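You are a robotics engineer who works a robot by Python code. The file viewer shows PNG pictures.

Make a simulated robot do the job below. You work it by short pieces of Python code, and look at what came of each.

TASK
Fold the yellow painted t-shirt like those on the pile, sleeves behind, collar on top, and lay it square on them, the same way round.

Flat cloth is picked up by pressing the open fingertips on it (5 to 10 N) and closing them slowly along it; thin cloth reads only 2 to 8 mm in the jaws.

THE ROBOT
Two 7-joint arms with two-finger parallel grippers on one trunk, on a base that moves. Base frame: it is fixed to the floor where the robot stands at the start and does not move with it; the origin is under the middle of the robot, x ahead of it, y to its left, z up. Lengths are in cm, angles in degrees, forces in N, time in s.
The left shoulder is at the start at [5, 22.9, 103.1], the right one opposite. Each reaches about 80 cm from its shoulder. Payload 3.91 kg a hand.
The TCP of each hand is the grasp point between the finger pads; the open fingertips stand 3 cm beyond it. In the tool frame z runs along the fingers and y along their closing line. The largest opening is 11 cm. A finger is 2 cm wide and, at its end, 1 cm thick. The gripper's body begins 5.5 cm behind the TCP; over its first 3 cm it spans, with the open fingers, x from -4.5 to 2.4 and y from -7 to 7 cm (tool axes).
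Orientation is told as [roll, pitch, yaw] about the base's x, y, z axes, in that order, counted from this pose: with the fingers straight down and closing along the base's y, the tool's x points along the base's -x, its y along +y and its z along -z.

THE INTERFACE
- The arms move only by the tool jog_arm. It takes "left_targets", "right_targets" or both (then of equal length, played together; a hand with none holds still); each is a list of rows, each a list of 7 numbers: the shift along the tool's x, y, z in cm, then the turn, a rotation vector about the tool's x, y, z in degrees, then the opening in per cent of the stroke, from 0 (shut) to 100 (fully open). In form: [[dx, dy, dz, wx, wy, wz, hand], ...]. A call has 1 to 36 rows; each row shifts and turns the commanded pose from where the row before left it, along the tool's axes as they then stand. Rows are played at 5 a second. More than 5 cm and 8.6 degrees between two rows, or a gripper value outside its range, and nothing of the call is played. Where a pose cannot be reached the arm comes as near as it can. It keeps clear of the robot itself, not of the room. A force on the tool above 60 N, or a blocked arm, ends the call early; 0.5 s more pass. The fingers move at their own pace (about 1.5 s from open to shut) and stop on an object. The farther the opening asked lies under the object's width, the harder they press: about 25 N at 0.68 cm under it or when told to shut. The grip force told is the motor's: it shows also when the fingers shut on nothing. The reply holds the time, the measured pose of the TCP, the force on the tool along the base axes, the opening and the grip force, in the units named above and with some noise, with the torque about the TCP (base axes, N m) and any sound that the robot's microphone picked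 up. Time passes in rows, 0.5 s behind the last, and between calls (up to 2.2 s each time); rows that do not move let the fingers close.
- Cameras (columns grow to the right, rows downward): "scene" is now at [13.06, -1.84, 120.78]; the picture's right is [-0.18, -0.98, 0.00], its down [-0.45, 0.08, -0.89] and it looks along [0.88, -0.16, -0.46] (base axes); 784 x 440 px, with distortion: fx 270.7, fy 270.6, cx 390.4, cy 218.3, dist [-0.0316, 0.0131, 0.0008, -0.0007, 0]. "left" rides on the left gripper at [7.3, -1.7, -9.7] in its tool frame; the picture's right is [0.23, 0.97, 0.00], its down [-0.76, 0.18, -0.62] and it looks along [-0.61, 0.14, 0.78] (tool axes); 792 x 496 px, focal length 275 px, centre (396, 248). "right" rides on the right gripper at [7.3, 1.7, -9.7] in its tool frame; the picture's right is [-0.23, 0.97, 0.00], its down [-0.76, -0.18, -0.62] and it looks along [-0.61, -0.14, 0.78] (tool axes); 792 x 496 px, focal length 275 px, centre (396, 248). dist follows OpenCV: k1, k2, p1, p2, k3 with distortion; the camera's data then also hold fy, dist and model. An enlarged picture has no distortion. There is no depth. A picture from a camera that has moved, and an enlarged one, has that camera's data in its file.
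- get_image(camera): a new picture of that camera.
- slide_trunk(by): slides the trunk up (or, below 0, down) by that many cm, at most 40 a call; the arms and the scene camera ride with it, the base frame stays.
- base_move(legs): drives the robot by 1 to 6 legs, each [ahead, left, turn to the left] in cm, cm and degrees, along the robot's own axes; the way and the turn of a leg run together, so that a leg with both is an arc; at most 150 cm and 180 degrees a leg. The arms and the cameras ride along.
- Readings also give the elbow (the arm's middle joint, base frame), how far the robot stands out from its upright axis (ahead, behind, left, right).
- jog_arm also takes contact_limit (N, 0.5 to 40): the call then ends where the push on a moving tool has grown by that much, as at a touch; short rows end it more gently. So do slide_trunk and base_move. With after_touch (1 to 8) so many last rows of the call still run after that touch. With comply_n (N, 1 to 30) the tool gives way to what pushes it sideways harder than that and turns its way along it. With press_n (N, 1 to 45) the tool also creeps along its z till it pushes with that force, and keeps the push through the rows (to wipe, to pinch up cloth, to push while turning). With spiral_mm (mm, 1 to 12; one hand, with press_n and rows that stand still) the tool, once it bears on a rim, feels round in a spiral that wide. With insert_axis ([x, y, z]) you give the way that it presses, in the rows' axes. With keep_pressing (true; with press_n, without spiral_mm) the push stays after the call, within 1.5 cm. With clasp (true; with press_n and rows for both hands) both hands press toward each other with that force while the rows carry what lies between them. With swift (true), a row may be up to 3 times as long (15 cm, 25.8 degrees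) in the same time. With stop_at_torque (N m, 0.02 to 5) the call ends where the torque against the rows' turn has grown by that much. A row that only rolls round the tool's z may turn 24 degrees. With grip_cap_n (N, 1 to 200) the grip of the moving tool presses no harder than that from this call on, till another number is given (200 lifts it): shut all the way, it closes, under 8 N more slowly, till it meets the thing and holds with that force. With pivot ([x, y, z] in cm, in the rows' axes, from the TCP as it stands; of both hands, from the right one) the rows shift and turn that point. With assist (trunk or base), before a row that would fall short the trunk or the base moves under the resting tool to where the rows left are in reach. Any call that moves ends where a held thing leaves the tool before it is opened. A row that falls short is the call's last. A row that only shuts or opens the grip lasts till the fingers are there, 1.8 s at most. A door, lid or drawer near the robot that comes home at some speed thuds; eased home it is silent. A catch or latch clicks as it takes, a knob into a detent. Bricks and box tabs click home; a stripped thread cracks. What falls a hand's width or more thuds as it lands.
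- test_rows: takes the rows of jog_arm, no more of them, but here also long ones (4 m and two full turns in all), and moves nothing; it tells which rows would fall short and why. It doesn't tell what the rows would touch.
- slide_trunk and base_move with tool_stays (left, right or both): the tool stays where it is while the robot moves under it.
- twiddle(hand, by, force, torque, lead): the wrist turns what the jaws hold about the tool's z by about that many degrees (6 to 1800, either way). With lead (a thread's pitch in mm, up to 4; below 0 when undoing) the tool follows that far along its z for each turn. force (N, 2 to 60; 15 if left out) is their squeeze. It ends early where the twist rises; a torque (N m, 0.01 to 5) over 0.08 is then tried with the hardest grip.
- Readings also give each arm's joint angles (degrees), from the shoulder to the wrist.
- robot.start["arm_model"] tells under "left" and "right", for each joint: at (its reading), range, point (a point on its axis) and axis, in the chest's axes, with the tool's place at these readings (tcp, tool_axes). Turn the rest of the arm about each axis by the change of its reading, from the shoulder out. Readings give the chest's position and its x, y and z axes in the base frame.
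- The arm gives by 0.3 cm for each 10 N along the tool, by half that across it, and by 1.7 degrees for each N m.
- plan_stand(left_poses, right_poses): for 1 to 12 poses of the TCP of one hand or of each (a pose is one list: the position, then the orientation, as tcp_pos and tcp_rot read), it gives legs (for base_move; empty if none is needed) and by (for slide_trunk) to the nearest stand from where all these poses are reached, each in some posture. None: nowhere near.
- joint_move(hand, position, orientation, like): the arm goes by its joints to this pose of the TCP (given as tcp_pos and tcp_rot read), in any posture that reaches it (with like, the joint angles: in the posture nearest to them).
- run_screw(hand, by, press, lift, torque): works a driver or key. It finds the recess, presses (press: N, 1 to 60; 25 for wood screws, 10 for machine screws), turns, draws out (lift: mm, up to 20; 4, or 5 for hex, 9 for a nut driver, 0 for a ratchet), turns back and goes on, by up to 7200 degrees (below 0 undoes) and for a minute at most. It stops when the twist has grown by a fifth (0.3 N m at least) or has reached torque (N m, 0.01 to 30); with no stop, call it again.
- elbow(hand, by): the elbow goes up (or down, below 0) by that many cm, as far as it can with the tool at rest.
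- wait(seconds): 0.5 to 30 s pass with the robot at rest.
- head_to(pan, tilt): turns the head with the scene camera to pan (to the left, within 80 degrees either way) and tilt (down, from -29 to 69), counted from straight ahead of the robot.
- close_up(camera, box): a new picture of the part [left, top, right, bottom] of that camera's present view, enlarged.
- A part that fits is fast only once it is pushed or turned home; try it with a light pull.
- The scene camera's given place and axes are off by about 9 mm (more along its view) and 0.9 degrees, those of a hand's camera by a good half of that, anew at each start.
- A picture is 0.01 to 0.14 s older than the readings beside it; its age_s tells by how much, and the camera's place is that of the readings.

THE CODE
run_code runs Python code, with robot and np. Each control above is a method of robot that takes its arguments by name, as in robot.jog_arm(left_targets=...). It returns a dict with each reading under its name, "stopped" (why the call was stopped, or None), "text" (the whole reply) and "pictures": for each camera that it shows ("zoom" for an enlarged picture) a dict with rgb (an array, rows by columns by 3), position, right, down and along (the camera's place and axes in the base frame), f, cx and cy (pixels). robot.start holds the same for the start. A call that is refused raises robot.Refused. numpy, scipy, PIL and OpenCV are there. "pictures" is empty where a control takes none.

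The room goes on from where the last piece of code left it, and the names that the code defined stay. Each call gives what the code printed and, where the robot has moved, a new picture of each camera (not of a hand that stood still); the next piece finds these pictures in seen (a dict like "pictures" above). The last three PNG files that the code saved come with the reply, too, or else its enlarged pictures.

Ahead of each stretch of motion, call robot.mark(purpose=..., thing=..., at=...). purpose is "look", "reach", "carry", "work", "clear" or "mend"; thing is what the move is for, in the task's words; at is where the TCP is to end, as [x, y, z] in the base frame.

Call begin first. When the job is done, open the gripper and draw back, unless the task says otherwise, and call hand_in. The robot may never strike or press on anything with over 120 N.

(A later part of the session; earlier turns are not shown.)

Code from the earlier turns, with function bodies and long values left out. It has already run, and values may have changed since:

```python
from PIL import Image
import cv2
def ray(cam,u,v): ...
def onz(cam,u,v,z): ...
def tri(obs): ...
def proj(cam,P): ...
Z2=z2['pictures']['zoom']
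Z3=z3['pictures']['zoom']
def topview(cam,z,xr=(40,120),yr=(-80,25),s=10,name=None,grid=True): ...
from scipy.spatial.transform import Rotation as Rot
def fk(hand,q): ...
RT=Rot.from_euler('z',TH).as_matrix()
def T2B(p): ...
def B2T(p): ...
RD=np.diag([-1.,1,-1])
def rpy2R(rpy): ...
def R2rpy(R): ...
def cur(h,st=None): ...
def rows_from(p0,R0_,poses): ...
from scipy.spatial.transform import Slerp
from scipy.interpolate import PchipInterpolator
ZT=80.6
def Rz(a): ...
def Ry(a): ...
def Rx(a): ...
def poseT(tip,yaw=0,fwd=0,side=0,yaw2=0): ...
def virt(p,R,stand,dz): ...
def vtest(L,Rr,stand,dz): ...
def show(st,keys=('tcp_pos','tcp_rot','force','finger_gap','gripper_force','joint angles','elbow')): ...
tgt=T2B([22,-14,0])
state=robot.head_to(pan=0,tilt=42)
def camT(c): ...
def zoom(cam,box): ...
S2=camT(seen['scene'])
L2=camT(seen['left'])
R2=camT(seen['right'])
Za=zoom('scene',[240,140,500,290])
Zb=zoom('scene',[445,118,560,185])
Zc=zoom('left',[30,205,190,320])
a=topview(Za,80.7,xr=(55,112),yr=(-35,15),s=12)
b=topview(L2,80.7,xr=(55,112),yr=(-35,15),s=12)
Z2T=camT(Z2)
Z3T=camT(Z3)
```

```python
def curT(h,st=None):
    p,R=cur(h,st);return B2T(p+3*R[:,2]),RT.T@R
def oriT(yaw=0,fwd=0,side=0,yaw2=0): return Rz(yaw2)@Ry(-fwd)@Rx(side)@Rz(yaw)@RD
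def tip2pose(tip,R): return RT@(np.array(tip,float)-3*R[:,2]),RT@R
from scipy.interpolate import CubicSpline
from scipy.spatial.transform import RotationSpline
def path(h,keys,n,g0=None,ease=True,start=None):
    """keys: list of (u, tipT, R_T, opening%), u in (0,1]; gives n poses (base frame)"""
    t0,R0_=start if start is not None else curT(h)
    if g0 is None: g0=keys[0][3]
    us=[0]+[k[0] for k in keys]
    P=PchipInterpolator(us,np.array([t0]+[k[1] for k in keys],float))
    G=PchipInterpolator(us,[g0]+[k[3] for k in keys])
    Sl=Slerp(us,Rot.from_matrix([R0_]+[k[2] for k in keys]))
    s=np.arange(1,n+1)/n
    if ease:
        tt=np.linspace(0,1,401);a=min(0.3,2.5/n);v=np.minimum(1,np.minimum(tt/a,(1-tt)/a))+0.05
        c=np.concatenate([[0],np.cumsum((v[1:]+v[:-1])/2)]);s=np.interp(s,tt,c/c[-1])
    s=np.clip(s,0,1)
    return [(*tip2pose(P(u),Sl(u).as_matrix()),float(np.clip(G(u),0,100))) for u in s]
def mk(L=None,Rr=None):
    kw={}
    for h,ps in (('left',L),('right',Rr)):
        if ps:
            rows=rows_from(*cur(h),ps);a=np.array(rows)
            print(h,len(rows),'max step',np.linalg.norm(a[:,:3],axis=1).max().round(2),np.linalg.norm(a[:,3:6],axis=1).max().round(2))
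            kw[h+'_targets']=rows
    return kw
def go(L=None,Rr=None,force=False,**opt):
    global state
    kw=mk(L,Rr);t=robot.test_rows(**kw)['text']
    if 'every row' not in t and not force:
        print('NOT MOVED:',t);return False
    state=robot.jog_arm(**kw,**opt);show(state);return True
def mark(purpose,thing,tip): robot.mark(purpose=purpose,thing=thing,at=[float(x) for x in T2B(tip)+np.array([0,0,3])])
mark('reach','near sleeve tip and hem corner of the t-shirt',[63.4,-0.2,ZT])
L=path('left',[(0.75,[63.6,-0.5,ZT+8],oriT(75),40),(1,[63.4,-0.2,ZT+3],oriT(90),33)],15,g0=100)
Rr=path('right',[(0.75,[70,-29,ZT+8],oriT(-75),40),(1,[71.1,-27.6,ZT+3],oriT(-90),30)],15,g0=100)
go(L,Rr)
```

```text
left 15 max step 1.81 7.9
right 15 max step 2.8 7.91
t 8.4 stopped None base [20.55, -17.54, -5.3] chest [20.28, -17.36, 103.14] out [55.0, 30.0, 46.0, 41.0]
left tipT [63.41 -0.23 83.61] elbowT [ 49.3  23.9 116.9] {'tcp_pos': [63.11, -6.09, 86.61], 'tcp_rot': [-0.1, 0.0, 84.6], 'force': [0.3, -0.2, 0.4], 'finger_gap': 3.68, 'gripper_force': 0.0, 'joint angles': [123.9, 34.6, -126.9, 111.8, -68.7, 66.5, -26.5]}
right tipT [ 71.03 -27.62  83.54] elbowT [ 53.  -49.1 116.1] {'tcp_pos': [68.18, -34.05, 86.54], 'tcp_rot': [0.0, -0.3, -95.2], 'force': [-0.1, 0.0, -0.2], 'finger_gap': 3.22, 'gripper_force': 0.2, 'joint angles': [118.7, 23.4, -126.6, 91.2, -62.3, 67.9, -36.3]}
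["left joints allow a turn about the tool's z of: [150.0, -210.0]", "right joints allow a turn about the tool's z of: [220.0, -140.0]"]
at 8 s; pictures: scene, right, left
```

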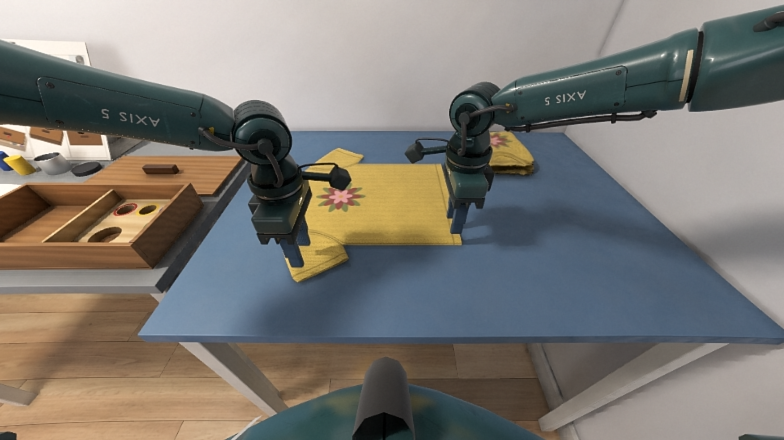

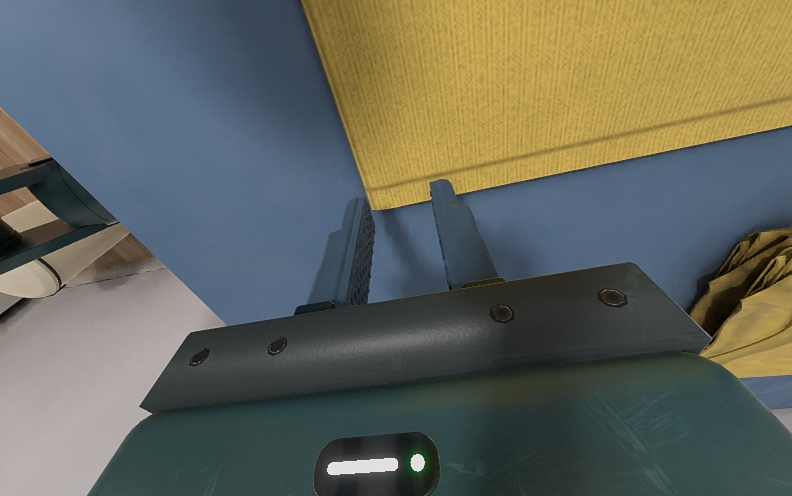

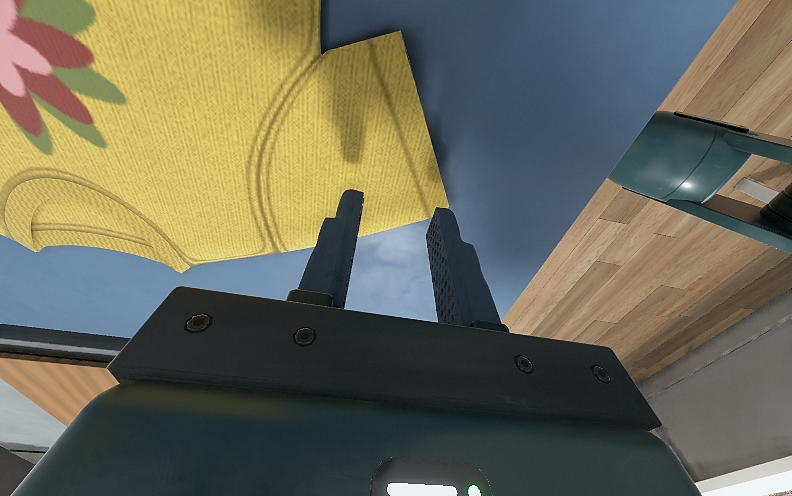

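```python
def feet(im,h,xr,yr,s,st=None,tip=None,R=None,gap=None):
    st=st or state
    t,R0_=curT(h,st);t=t if tip is None else np.array(tip,float);R=R0_ if R is None else R
    g=st[h+'_finger_gap'] if gap is None else gap
    for sg in (1,-1):
        q=[t+R[:,0]*a+R[:,1]*sg*(g/2+b) for a,b in ((-1,0),(1,0),(1,1),(-1,1))]
        cv2.polylines(im,[np.array([[(yr[1]-p[1])*s,(xr[1]-p[0])*s] for p in q]).astype(np.int32)],True,(255,0,0),1)
    return im
Lc=camT(seen['left']);Rc=camT(seen['right'])
a=feet(topview(Lc,80.8,(55,75),(-12,10),25),'left',(55,75),(-12,10),25)
b=feet(topview(Rc,80.8,(62,82),(-36,-14),25),'right',(62,82),(-36,-14),25)
Image.fromarray(np.hstack([a,b])).save('a.png')
print('hem corner',tri([(Rc,372,210),(L2,176,70),(S2,462,244)]))
print('sleeve bottom corner',tri([(Lc,401,31),(L2,373,83),(R2,738,90)]))
print('knee',tri([(Lc,657,112),(Rc,52,158)]))
```

```text
hem corner (array([ 68.89, -29.17,  80.53]), [0.1, 0.17, 0.22])
sleeve bottom corner (array([64.94, -7.72, 80.57]), [0.21, 0.19, 0.04])
knee (array([ 64.96, -14.16,  93.07]), [6.92, 6.92])
at 8 s; pictures: a.png
```

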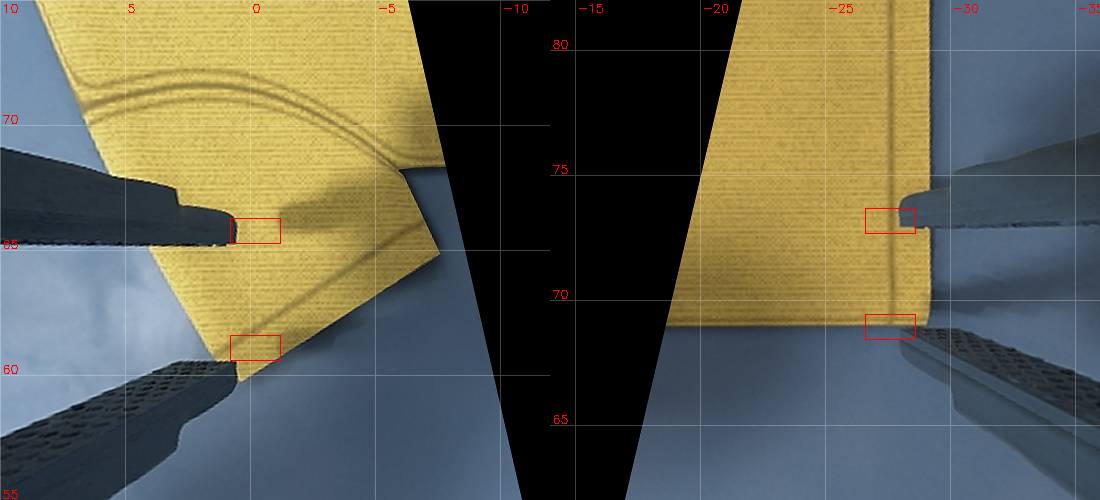

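```python
def pinch(gl=None,gr=None,press=7,nstill=5,nclose=8):
    global state
    kw={}
    for h,g in (('left',gl),('right',gr)):
        if g is not None:
            gs=[g]*nstill+list(np.linspace(g,0,nclose+1)[1:])+[0,0,0]
            kw[h+'_targets']=[[0,0,0,0,0,0,float(x)] for x in gs]
    state=robot.jog_arm(**kw,press_n=press);show(state)
L=path('left',[(1,[63.4,0.1,ZT+0.7],oriT(90),33)],3)
Rr=path('right',[(1,[71.5,-27.7,ZT+0.7],oriT(-90),30)],3)
go(L,Rr)
pinch(33,30)
zoom('left',[300,130,500,260]);zoom('right',[300,130,500,260])
```

```text
left 3 max step 1.09 0.07
right 3 max step 1.07 0.15
t 9.4 stopped None base [20.55, -17.54, -5.3] chest [20.28, -17.39, 103.06] out [55.0, 30.0, 47.0, 41.0]
left tipT [63.45  0.09 81.27] elbowT [ 50.   24.3 114.9] {'tcp_pos': [63.18, -5.78, 84.27], 'tcp_rot': [-0.1, -0.1, 84.5], 'force': [0.1, 0.0, 0.5], 'finger_gap': 3.68, 'gripper_force': 0.1, 'joint angles': [119.6, 35.8, -125.9, 112.1, -73.1, 66.0, -25.1]}
right tipT [ 71.53 -27.69  81.34] elbowT [ 53.6 -49.  114.8] {'tcp_pos': [68.67, -34.19, 84.34], 'tcp_rot': [0.0, 0.3, -95.3], 'force': [0.0, 0.2, 0.0], 'finger_gap': 3.22, 'gripper_force': 0.1, 'joint angles': [116.1, 23.1, -127.4, 90.2, -63.6, 65.6, -36.7]}
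["left joints allow a turn about the tool's z of: [150.0, -200.0]", "right joints allow a turn about the tool's z of: [220.0, -140.0]"]
t 19.2 stopped None base [20.55, -17.54, -5.3] chest [20.18, -17.41, 103.07] out [55.0, 30.0, 47.0, 41.0]
left tipT [6.343e+01 7.000e-02 8.048e+01] elbowT [ 50.3  24.4 114.4] {'tcp_pos': [63.17, -5.78, 83.48], 'tcp_rot': [0.0, 0.2, 84.6], 'force': [-0.1, -0.5, 8.7], 'finger_gap': 0.46, 'gripper_force': 6.4, 'joint angles': [118.4, 35.8, -126.1, 111.9, -74.0, 65.2, -25.0]}
right tipT [ 71.6  -27.6   80.43] elbowT [ 53.8 -48.8 114.2] {'tcp_pos': [68.74, -34.11, 83.43], 'tcp_rot': [0.0, 0.2, -95.4], 'force': [-0.2, -0.7, 5.8], 'finger_gap': 0.32, 'gripper_force': 24.9, 'joint angles': [114.8, 22.8, -127.3, 89.7, -64.5, 65.1, -36.3]}
["left joints allow a turn about the tool's z of: [150.0, -200.0]", "right joints allow a turn about the tool's z of: [220.0, -140.0]"]
at 19 s; pictures: scene, right, left, 037_zoom.png, 038_zoom.png
```

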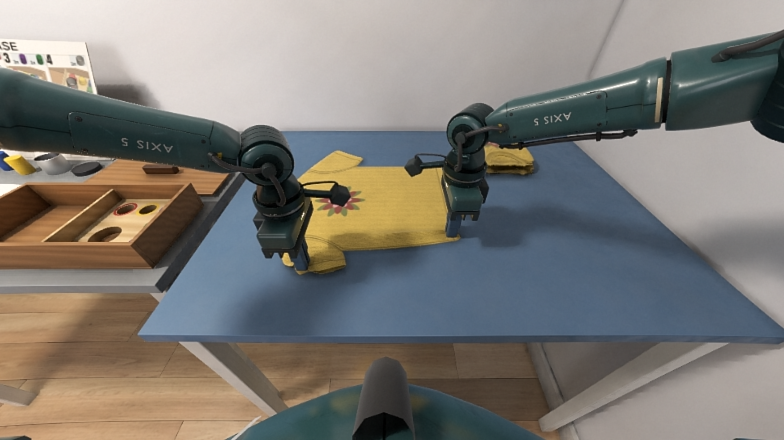

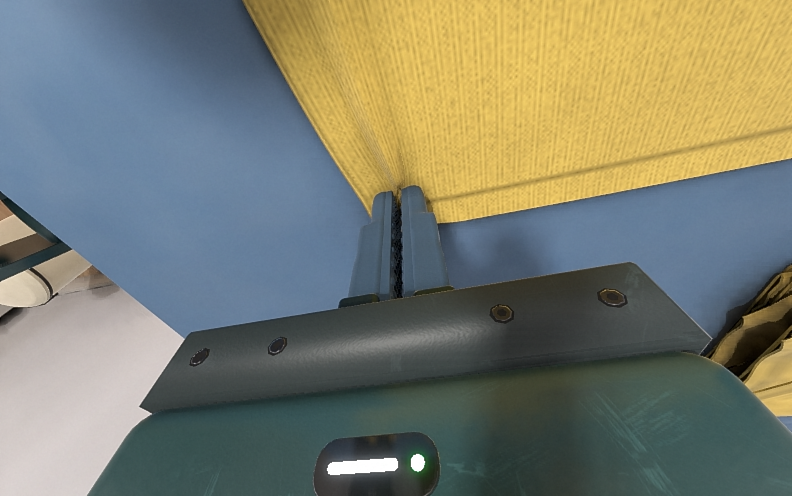

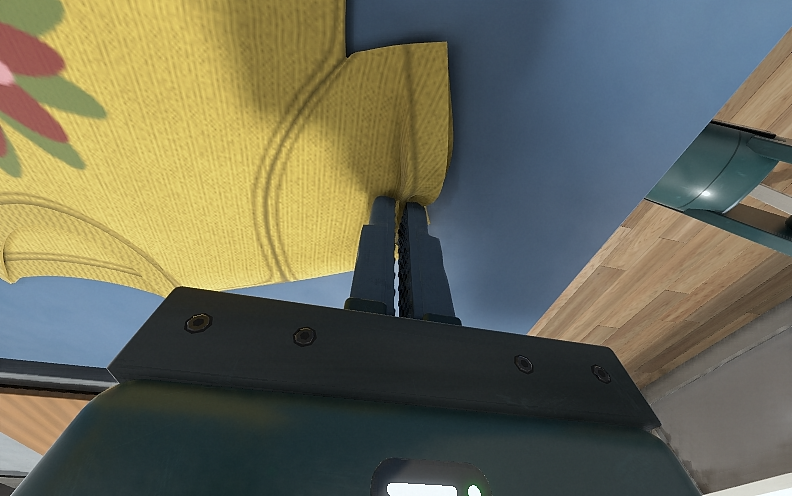

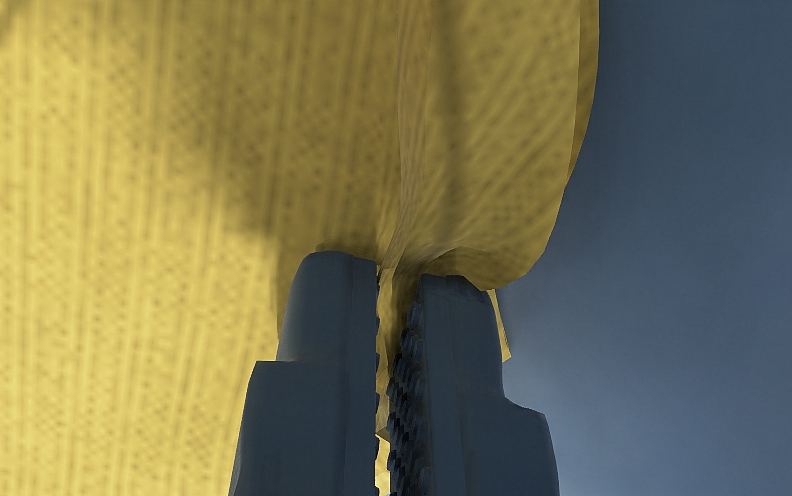

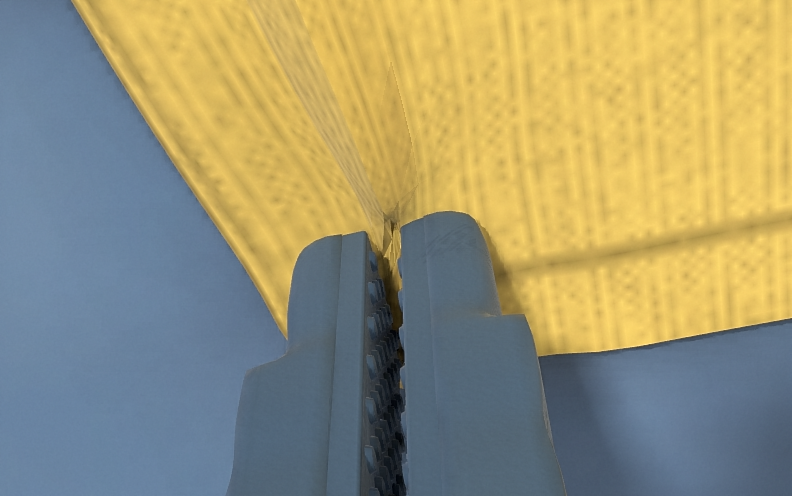

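```python
np.set_printoptions(suppress=True)
def pair(keys,n,off=8.0,yl=0.1,yr=-27.6):
    """keys: (u,X,h,phi,dY,fwdL,fwdR) for the hem hand; the sleeve hand stands off by 'off' at angle phi"""
    kl=[];kr=[]
    for u,X,h,phi,dY,fl,fr in keys:
        a=np.radians(phi)
        kr.append((u,[X,yr+dY,ZT+h],oriT(-90,fr),0))
        kl.append((u,[X-off*np.cos(a),yl+dY,ZT+h+off*np.sin(a)],oriT(90,fl),0))
    return path('left',kl,n),path('right',kr,n)
for f in (15,25,35,45):
    L,Rr=pair([(0.2,70.5,4,35,0,0,0),(0.5,64,15,70,-2,f*.3,f*.2),(0.8,57,28,85,-5,f*.8,f*.5),(1,54.5,35.6,90,-6,f,f*.6)],20)
    print(f,robot.test_rows(**mk(L,Rr))['text'])
mark('work','turn the t-shirt over',[54.5,-6,ZT+43.6])
L,Rr=pair([(0.5,71,3,30,0,0,0),(1,68,9,55,-0.7,4,3)],8)
go(L,Rr)
```

```text
left 20 max step 2.9 1.42
right 20 max step 3.02 0.85
15 every row is in reach
left 20 max step 2.9 2.36
right 20 max step 3.03 1.42
25 every row is in reach
left 20 max step 2.9 3.31
right 20 max step 3.03 1.99
35 every row is in reach
left 20 max step 2.88 4.26
right 20 max step 3.03 2.55
45 every row is in reach
left 8 max step 2.94 1.4
right 8 max step 2.4 1.05
t 21.8 stopped None base [20.55, -17.54, -5.3] chest [20.29, -17.39, 103.1] out [51.0, 30.0, 47.0, 44.0]
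left tipT [63.37 -0.57 95.74] elbowT [ 46.1  24.9 120.1] {'tcp_pos': [62.84, -6.41, 98.73], 'tcp_rot': [-4.0, -0.1, 84.8], 'force': [0.2, -0.1, 0.1], 'finger_gap': 0.46, 'gripper_force': 6.5, 'joint angles': [133.3, 37.3, -115.6, 108.6, -60.9, 81.5, -27.9]}
right tipT [ 67.88 -28.33  89.27] elbowT [ 49.7 -51.7 119.3] {'tcp_pos': [64.82, -34.47, 92.27], 'tcp_rot': [2.9, 0.1, -95.3], 'force': [0.1, 0.1, -0.4], 'finger_gap': 0.3, 'gripper_force': 25.0, 'joint angles': [127.7, 28.7, -124.4, 100.8, -61.7, 70.8, -32.0]}
["left joints allow a turn about the tool's z of: [150.0, -220.0]", "right joints allow a turn about the tool's z of: [210.0, -140.0]"]
at 22 s; pictures: scene, right, left
```

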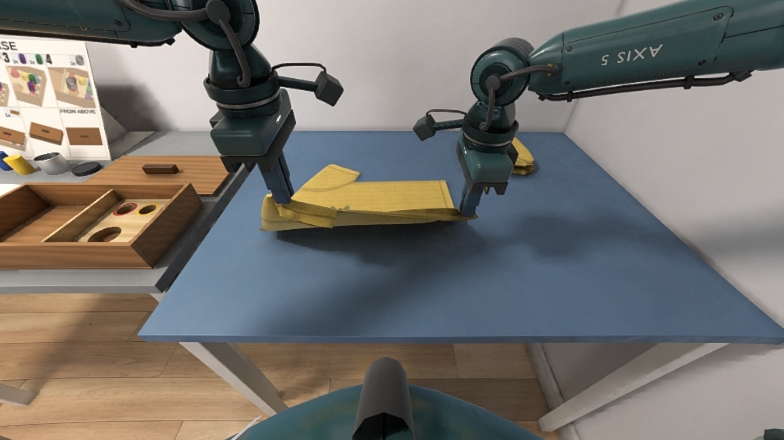

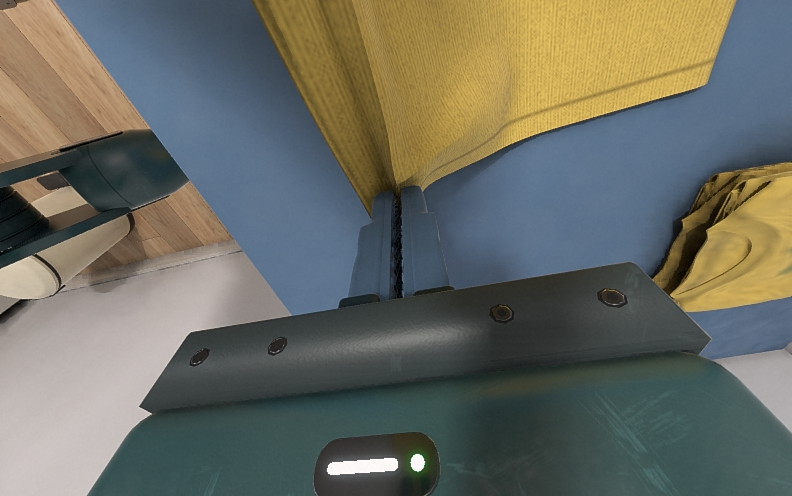

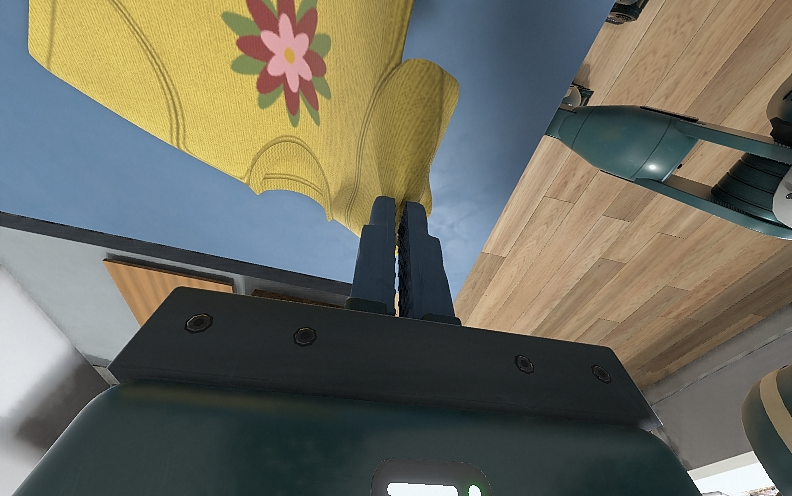

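```python
L,Rr=pair([(0.25,64.5,15,70,-2,8,5),(0.7,57.5,28,85,-5,16,10),(1,55,35.6,90,-6,20,12)],16)
go(L,Rr)
```

```text
left 16 max step 2.51 1.31
right 16 max step 2.6 0.82
t 25.8 stopped None base [20.55, -17.54, -5.3] chest [20.27, -17.39, 103.17] out [37.0, 30.0, 40.0, 49.0]
left tipT [ 55.    -5.97 124.22] elbowT [ 37.3  18.2 130.3] {'tcp_pos': [53.18, -10.94, 127.04], 'tcp_rot': [-20.2, -0.2, 84.6], 'force': [0.2, 0.1, -0.6], 'finger_gap': 0.44, 'gripper_force': 6.0, 'joint angles': [159.4, 24.0, -98.4, 82.6, -46.4, 107.3, -28.2]}
right tipT [ 54.98 -33.6  116.21] elbowT [ 36.3 -57.3 125.8] {'tcp_pos': [51.03, -38.48, 119.15], 'tcp_rot': [11.9, 0.0, -95.3], 'force': [0.4, 0.4, -0.2], 'finger_gap': 0.3, 'gripper_force': 24.7, 'joint angles': [158.6, 41.3, -107.2, 100.3, -45.1, 104.3, -31.6]}
["left joints allow a turn about the tool's z of: [150.0, -200.0]", "right joints allow a turn about the tool's z of: [210.0, -150.0]"]
at 26 s; pictures: scene, right, left
```

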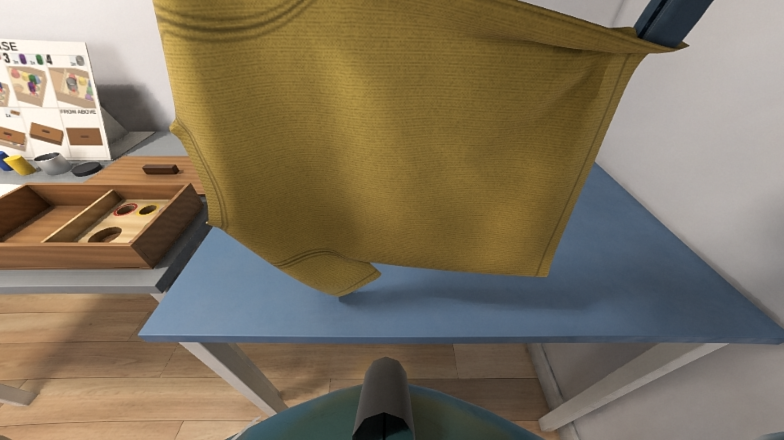

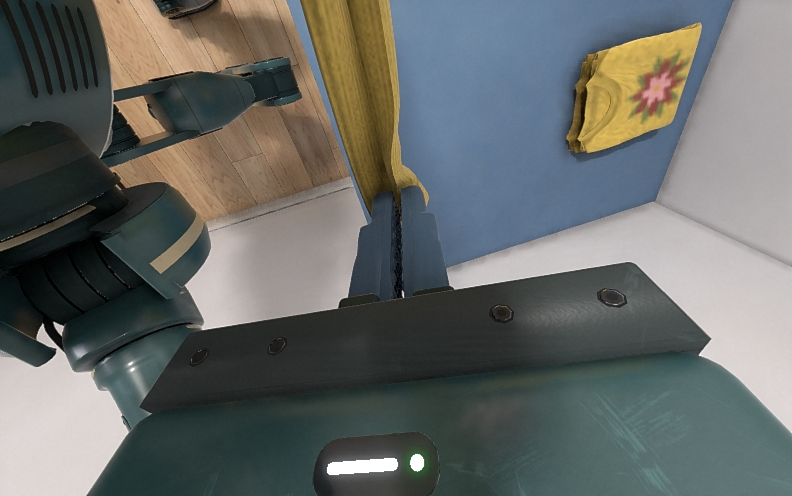

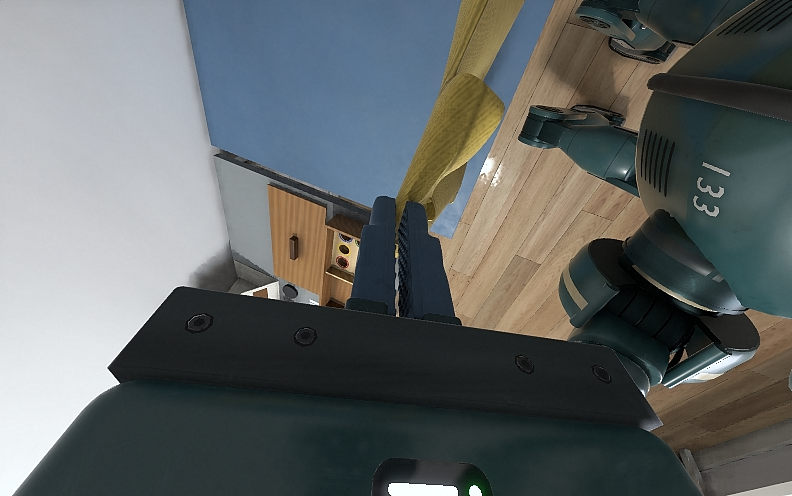

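```python
S=camT(seen['scene'])
for z in (80.6,81.5,82.5): print(onz(S,339,297,z).round(1),onz(S,341,301,80.6).round(1))
for X in (54,56,58):
    for uv in [(549,276),(372,262),(208,224),(172,125)]:
        o,d=ray(S,*uv);print(X,uv,(o+d*(X-o[0])/d[0]).round(1))
Z=zoom('scene',[260,230,420,320])
```

```text
[57.4 -7.3 80.6] [56.7 -7.7 80.6]
[56.9 -7.5 81.5] [56.7 -7.7 80.6]
[56.3 -7.7 82.5] [56.7 -7.7 80.6]
54 (549, 276) [ 54.  -35.1  90.8]
54 (372, 262) [ 54.  -13.3  93.6]
54 (208, 224) [54.   3.2 99.6]
54 (172, 125) [ 54.    1.3 110. ]
56 (549, 276) [ 56.  -37.1  88. ]
56 (372, 262) [ 56.  -13.1  91.1]
56 (208, 224) [56.   5.1 97.7]
56 (172, 125) [ 56.    3.  109.2]
58 (549, 276) [ 58.  -39.   85.3]
58 (372, 262) [ 58.  -12.8  88.6]
58 (208, 224) [58.   6.9 95.9]
58 (172, 125) [ 58.    4.7 108.3]
at 27 s; pictures: 050_zoom.png
```

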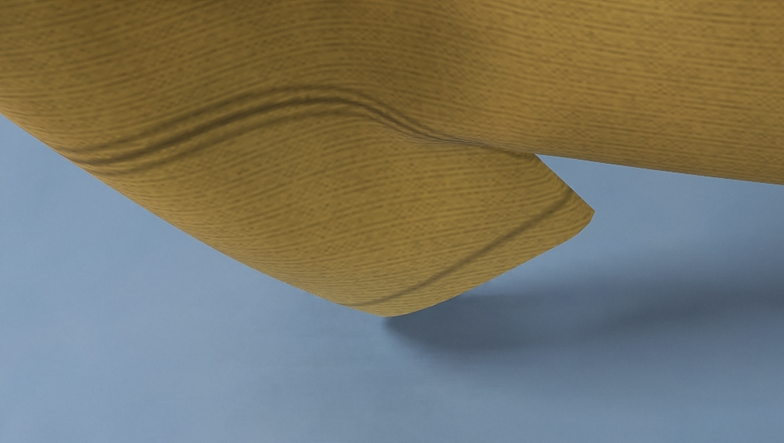

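```python
mark('work','lay the t-shirt face down',[88,-6,ZT+15])
L,Rr=pair([(0.18,62,32.6,90,-6,20,12),(0.5,72,23.2,90,-6,20,14),(1,88,7.2,90,-6,22,18)],17)
go(L,Rr)
```

```text
left 17 max step 3.12 0.27
right 17 max step 3.12 0.55
t 30.7 stopped None base [20.55, -17.54, -5.3] chest [20.27, -17.39, 103.19] out [69.0, 30.0, 34.0, 40.0]
left tipT [87.85 -5.89 95.65] elbowT [ 55.1  11.3 115.4] {'tcp_pos': [85.83, -13.87, 98.44], 'tcp_rot': [-21.7, 0.2, 84.8], 'force': [0.3, -0.1, -0.1], 'finger_gap': 0.44, 'gripper_force': 5.8, 'joint angles': [114.9, 10.4, -114.9, 54.3, -72.5, 72.3, -49.5]}
right tipT [ 88.14 -33.63  87.85] elbowT [ 55.1 -47.8 112.2] {'tcp_pos': [83.72, -41.53, 90.7], 'tcp_rot': [18.2, -0.1, -95.4], 'force': [0.1, 0.3, 0.3], 'finger_gap': 0.3, 'gripper_force': 24.8, 'joint angles': [109.7, 21.1, -119.3, 59.6, -73.3, 66.4, -55.2]}
["left joints allow a turn about the tool's z of: [120.0, -230.0]", "right joints allow a turn about the tool's z of: [230.0, -110.0]"]
at 31 s; pictures: scene, right, left
```

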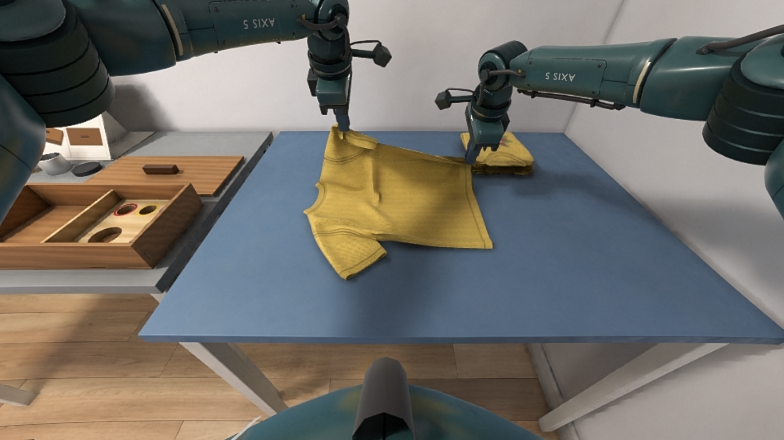

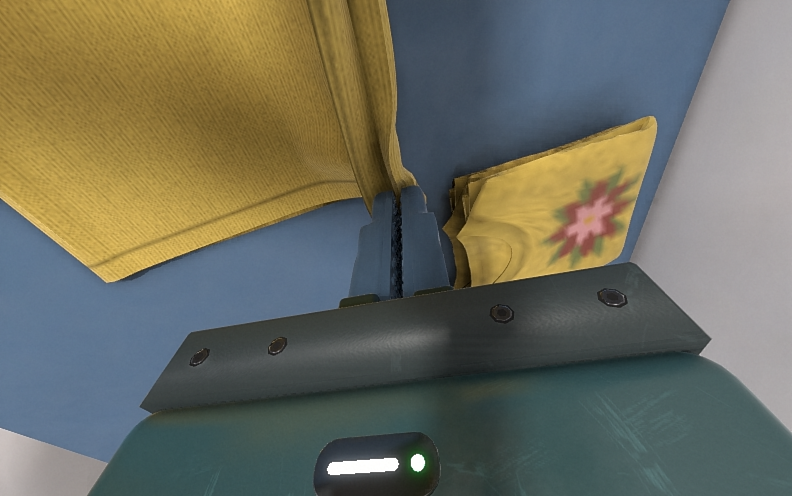

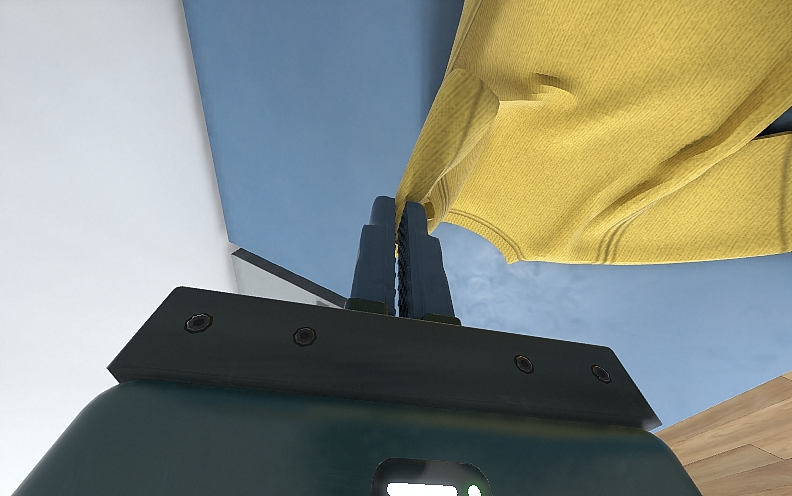

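```python
S=camT(seen['scene']);Lc=camT(seen['left']);Rc=camT(seen['right'])
Z=zoom('scene',[280,115,540,295])
Image.fromarray(Z['rgb']).save('b.png')
a=topview(Z,80.8,xr=(55,100),yr=(-42,10),s=12);b=topview(Lc,80.8,xr=(55,100),yr=(-42,10),s=12);c=topview(Rc,80.8,xr=(55,100),yr=(-42,10),s=12)
Image.fromarray(np.hstack([a,b,c])).save('a.png')
print(tri([(S,493,248),(Rc,107,282)]),tri([(S,305,211),(Lc,509,263)]))
```

```text
(array([ 68.14, -35.04,  80.33]), [0.31, 0.31]) (array([77.68,  2.92, 81.37]), [0.24, 0.24])
at 31 s; pictures: b.png, a.png
```

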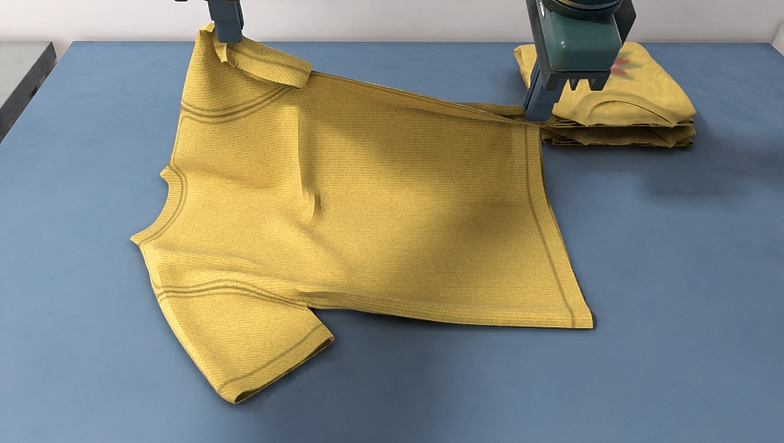

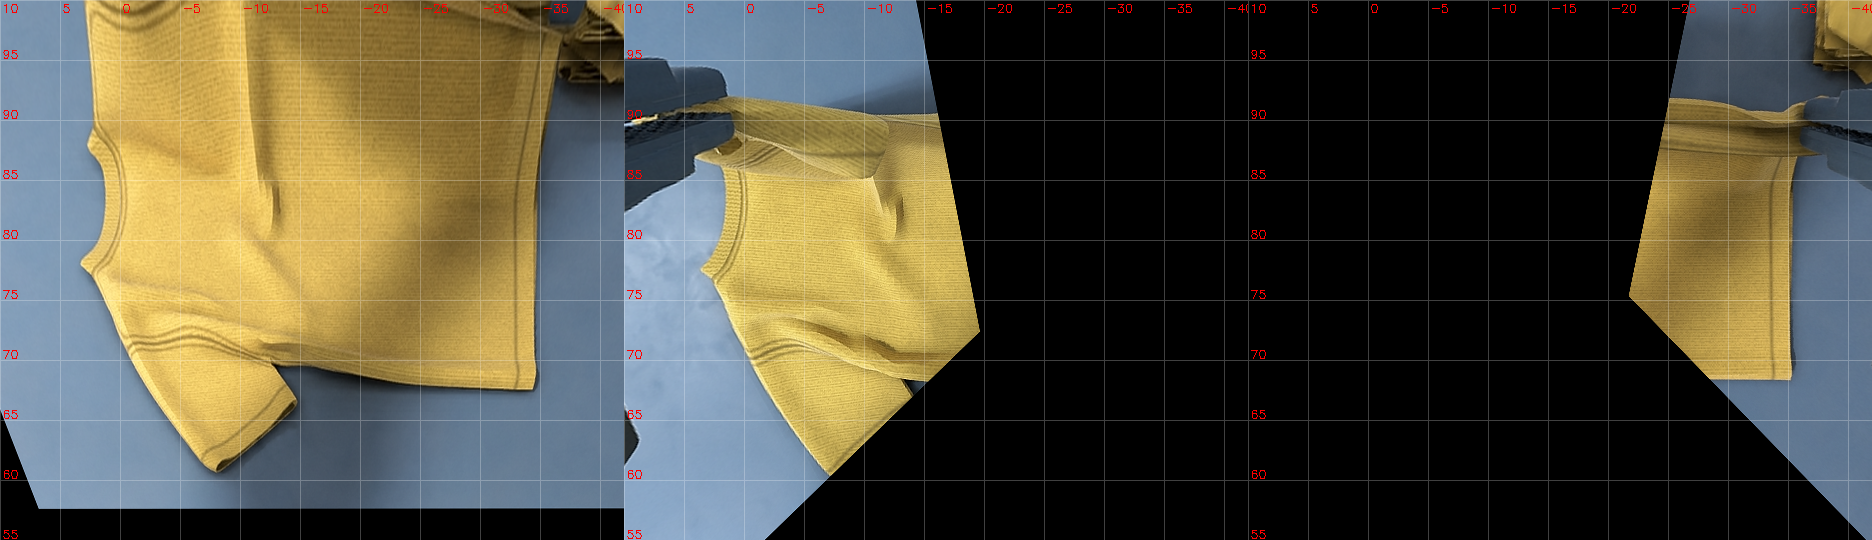

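```python
mark('work','fold the far side and sleeve onto the back',[81.4,-5.8,ZT+1.7])
L=path('left',[(0.28,[90.6,-5.7,ZT+11.6],oriT(90,27),0),(0.55,[87.8,-5.7,ZT+8.8],oriT(90,30),0),(0.8,[83.8,-5.8,ZT+5],oriT(90,33),0),(1,[81.3,-5.8,ZT+1.8],oriT(90,35),0)],15)
Rr=path('right',[(0.28,[90.8,-33.7,ZT+3.8],oriT(-90,25),0),(0.55,[90.6,-33.7,ZT+2.6],oriT(-90,30),0),(0.8,[89.5,-33.7,ZT+2.0],oriT(-90,33),0),(1,[88.5,-33.7,ZT+1.6],oriT(-90,35),0)],15)
go(L,Rr)
Z=zoom('scene',[280,125,540,295])
```

```text
left 15 max step 1.88 1.5
right 15 max step 1.36 1.92
t 34.4 stopped None base [20.55, -17.54, -5.3] chest [20.26, -17.39, 103.07] out [67.0, 30.0, 40.0, 44.0]
left tipT [81.3  -5.75 82.39] elbowT [ 54.4  17.3 113.2] {'tcp_pos': [78.72, -13.09, 84.85], 'tcp_rot': [-34.8, -0.2, 84.8], 'force': [0.2, 0.2, 0.1], 'finger_gap': 0.44, 'gripper_force': 5.5, 'joint angles': [112.3, 21.3, -125.0, 95.0, -108.7, 53.0, -6.3]}
right tipT [ 88.44 -33.71  82.22] elbowT [ 53.9 -51.8 110.2] {'tcp_pos': [83.23, -41.58, 84.68], 'tcp_rot': [35.0, 0.0, -95.2], 'force': [0.6, 0.5, 0.3], 'finger_gap': 0.28, 'gripper_force': 25.2, 'joint angles': [106.9, 28.9, -122.9, 80.1, -102.3, 47.1, -29.2]}
["left joints allow a turn about the tool's z of: [170.0, -190.0]", "right joints allow a turn about the tool's z of: [210.0, -140.0]"]
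at 34 s; pictures: scene, right, left, 057_zoom.png
```

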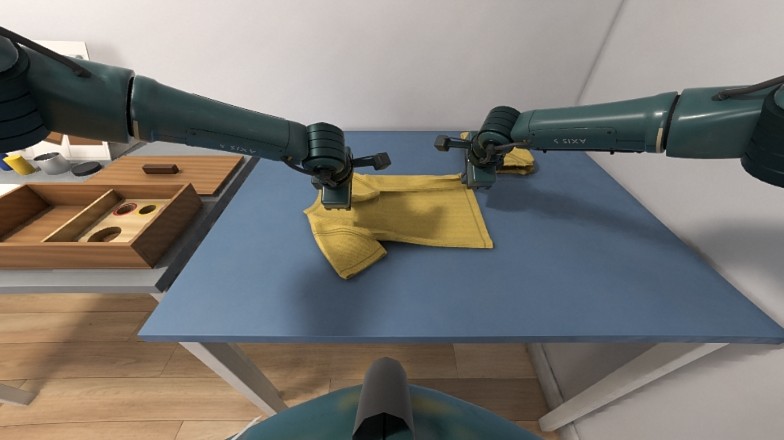

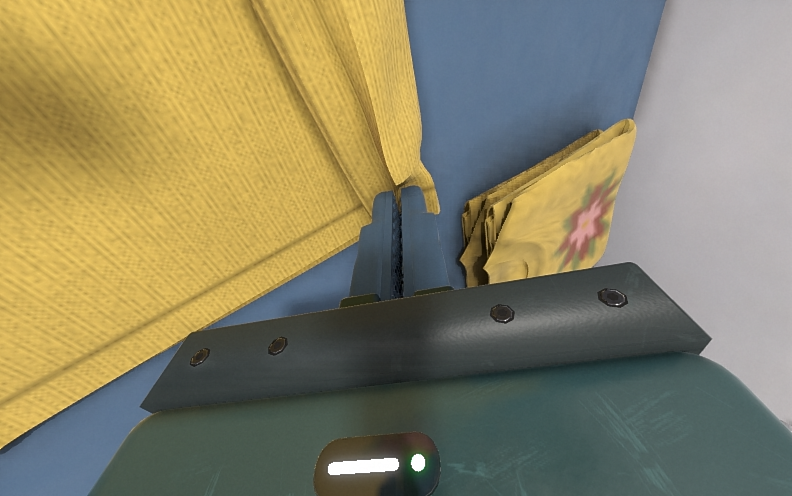

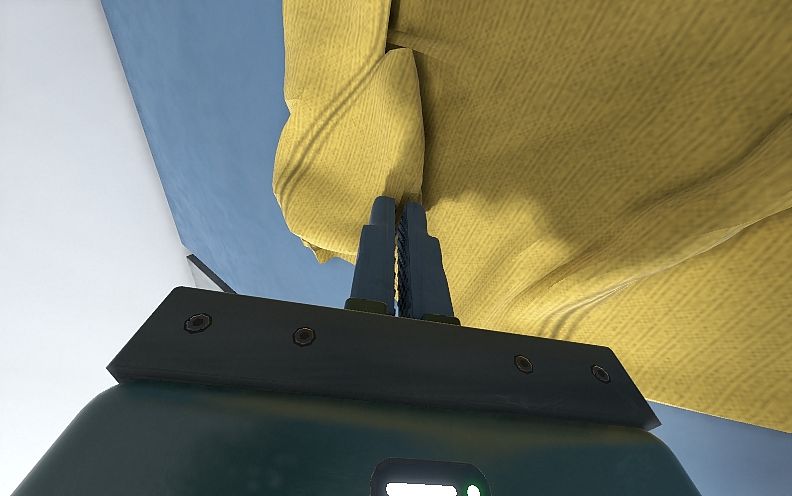

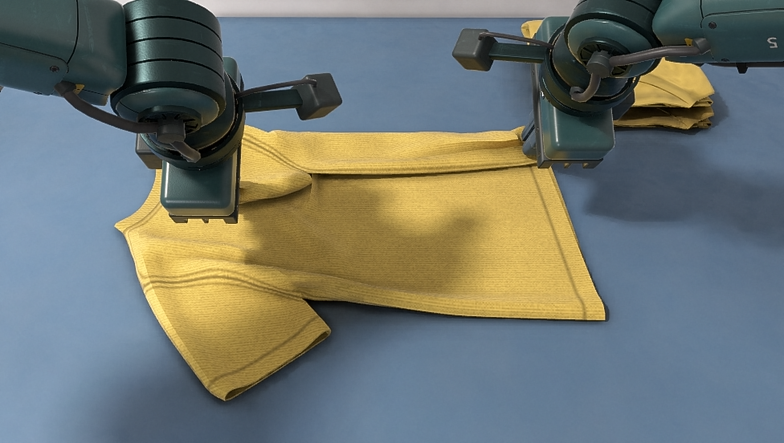

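```python
S=camT(seen['scene']);Lc=camT(seen['left']);Rc=camT(seen['right'])
a=topview(Z,81.2,xr=(57,98),yr=(-40,8),s=12);b=topview(Lc,81.2,xr=(57,98),yr=(-40,8),s=12);c=topview(Rc,81.2,xr=(57,98),yr=(-40,8),s=12)
Image.fromarray(np.hstack([a,b,c])).save('a.png')
Image.fromarray(zoom('right',[300,90,520,260])['rgb']).save('b.png')
Image.fromarray(zoom('left',[220,60,520,280])['rgb']).save('c.png')
show(state)
```

```text
t 34.4 stopped None base [20.55, -17.54, -5.3] chest [20.26, -17.39, 103.07] out [67.0, 30.0, 40.0, 44.0]
left tipT [81.3  -5.75 82.39] elbowT [ 54.4  17.3 113.2] {'tcp_pos': [78.72, -13.09, 84.85], 'tcp_rot': [-34.8, -0.2, 84.8], 'force': [0.2, 0.2, 0.1], 'finger_gap': 0.44, 'gripper_force': 5.5, 'joint angles': [112.3, 21.3, -125.0, 95.0, -108.7, 53.0, -6.3]}
right tipT [ 88.44 -33.71  82.22] elbowT [ 53.9 -51.8 110.2] {'tcp_pos': [83.23, -41.58, 84.68], 'tcp_rot': [35.0, 0.0, -95.2], 'force': [0.6, 0.5, 0.3], 'finger_gap': 0.28, 'gripper_force': 25.2, 'joint angles': [106.9, 28.9, -122.9, 80.1, -102.3, 47.1, -29.2]}
["left joints allow a turn about the tool's z of: [170.0, -190.0]", "right joints allow a turn about the tool's z of: [210.0, -140.0]"]
at 34 s; pictures: a.png, b.png, c.png
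```

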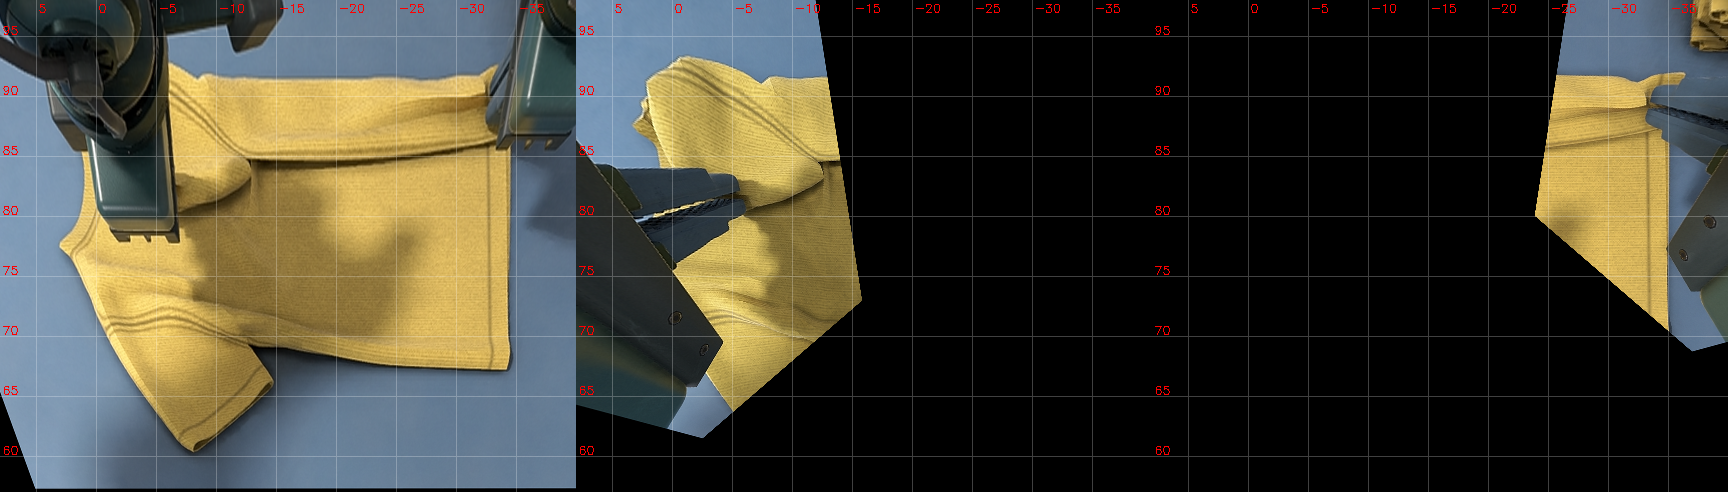

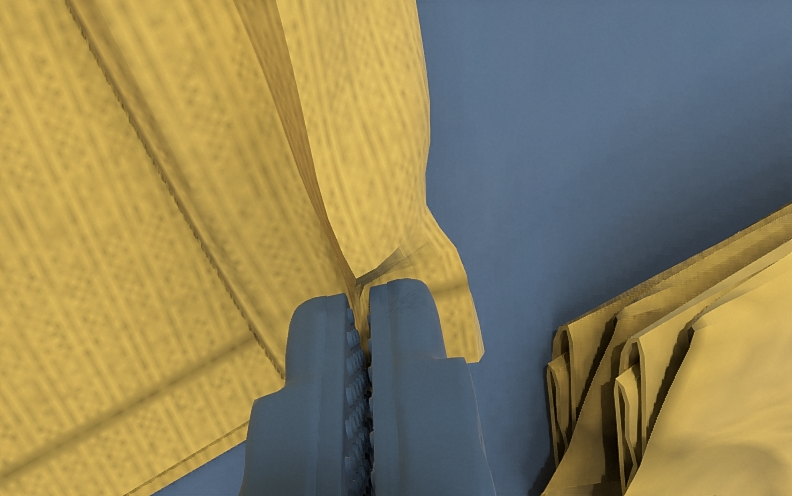

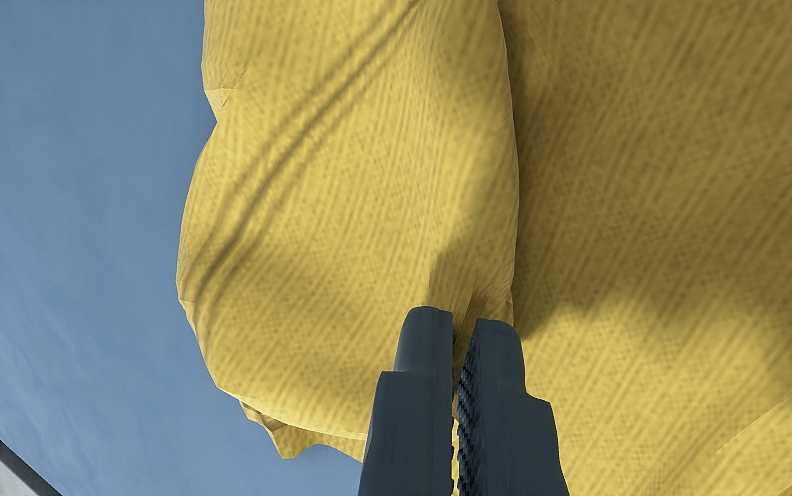

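```python
mark('clear','the folded far side of the t-shirt',[77,-5.8,ZT+5])
L=path('left',[(0.2,[80.5,-5.8,ZT+1.8],oriT(90,35),0),(0.55,[80.8,-5.8,ZT+2.4],oriT(90,35),25),(1,[76.5,-5.9,ZT+5.5],oriT(90,32),30)],10,g0=0,ease=False)
Rr=path('right',[(0.2,[88.2,-33.7,ZT+1.6],oriT(-90,35),0),(0.55,[88.4,-33.7,ZT+2.3],oriT(-90,35),25),(1,[84,-33.7,ZT+5.5],oriT(-90,32),28)],10,g0=0,ease=False)
go(L,Rr)
mark('reach','near sleeve tip and hem corner of the t-shirt',[64,-8,ZT])
L=path('left',[(0.5,[69,-7,ZT+6.5],oriT(90,14),30),(1,[64,-8,ZT+3],oriT(90,0),30)],8)
Rr=path('right',[(0.5,[76,-33.6,ZT+6.5],oriT(-90,14),28),(1,[70.6,-33.5,ZT+3],oriT(-90,0),28)],8)
go(L,Rr)
Z=zoom('scene',[280,125,540,295])
```

```text
left 10 max step 1.73 0.67
right 10 max step 1.76 0.67
t 36.9 stopped None base [20.55, -17.54, -5.3] chest [20.25, -17.39, 103.07] out [64.0, 30.0, 42.0, 46.0]
left tipT [76.43 -5.91 86.08] elbowT [ 52.4  19.3 115.9] {'tcp_pos': [73.96, -12.78, 88.61], 'tcp_rot': [-32.4, 0.3, 84.7], 'force': [0.1, 0.1, 0.0], 'finger_gap': 3.2, 'gripper_force': 0.0, 'joint angles': [118.5, 25.5, -122.1, 105.3, -103.9, 58.4, -5.2]}
right tipT [ 84.03 -33.7   86.08] elbowT [ 51.7 -54.2 112.8] {'tcp_pos': [78.97, -41.18, 88.62], 'tcp_rot': [32.0, 0.1, -95.2], 'force': [0.1, 0.1, 0.5], 'finger_gap': 3.15, 'gripper_force': 0.0, 'joint angles': [113.6, 33.8, -121.5, 90.5, -98.8, 54.2, -28.5]}
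["left joints allow a turn about the tool's z of: [170.0, -180.0]", "right joints allow a turn about the tool's z of: [200.0, -140.0]"]
left 8 max step 2.32 6.44
right 8 max step 2.5 6.3
t 39.6 stopped None base [20.55, -17.54, -5.3] chest [20.25, -17.39, 103.12] out [54.0, 30.0, 40.0, 47.0]
left tipT [64.06 -7.89 83.69] elbowT [ 53.3  18.5 114.9] {'tcp_pos': [63.05, -13.79, 86.69], 'tcp_rot': [-0.1, -0.3, 84.8], 'force': [0.3, 0.0, 0.2], 'finger_gap': 3.2, 'gripper_force': 0.1, 'joint angles': [115.6, 24.1, -115.9, 104.7, -70.3, 71.1, -18.0]}
right tipT [ 70.6  -33.42  83.65] elbowT [ 51.1 -55.1 112.9] {'tcp_pos': [67.21, -39.8, 86.65], 'tcp_rot': [0.0, 0.0, -95.3], 'force': [0.2, -0.2, 0.4], 'finger_gap': 3.15, 'gripper_force': 0.0, 'joint angles': [114.0, 36.1, -119.0, 95.2, -71.5, 74.9, -38.2]}
["left joints allow a turn about the tool's z of: [150.0, -210.0]", "right joints allow a turn about the tool's z of: [220.0, -130.0]"]
at 40 s; pictures: scene, right, left, 065_zoom.png
```

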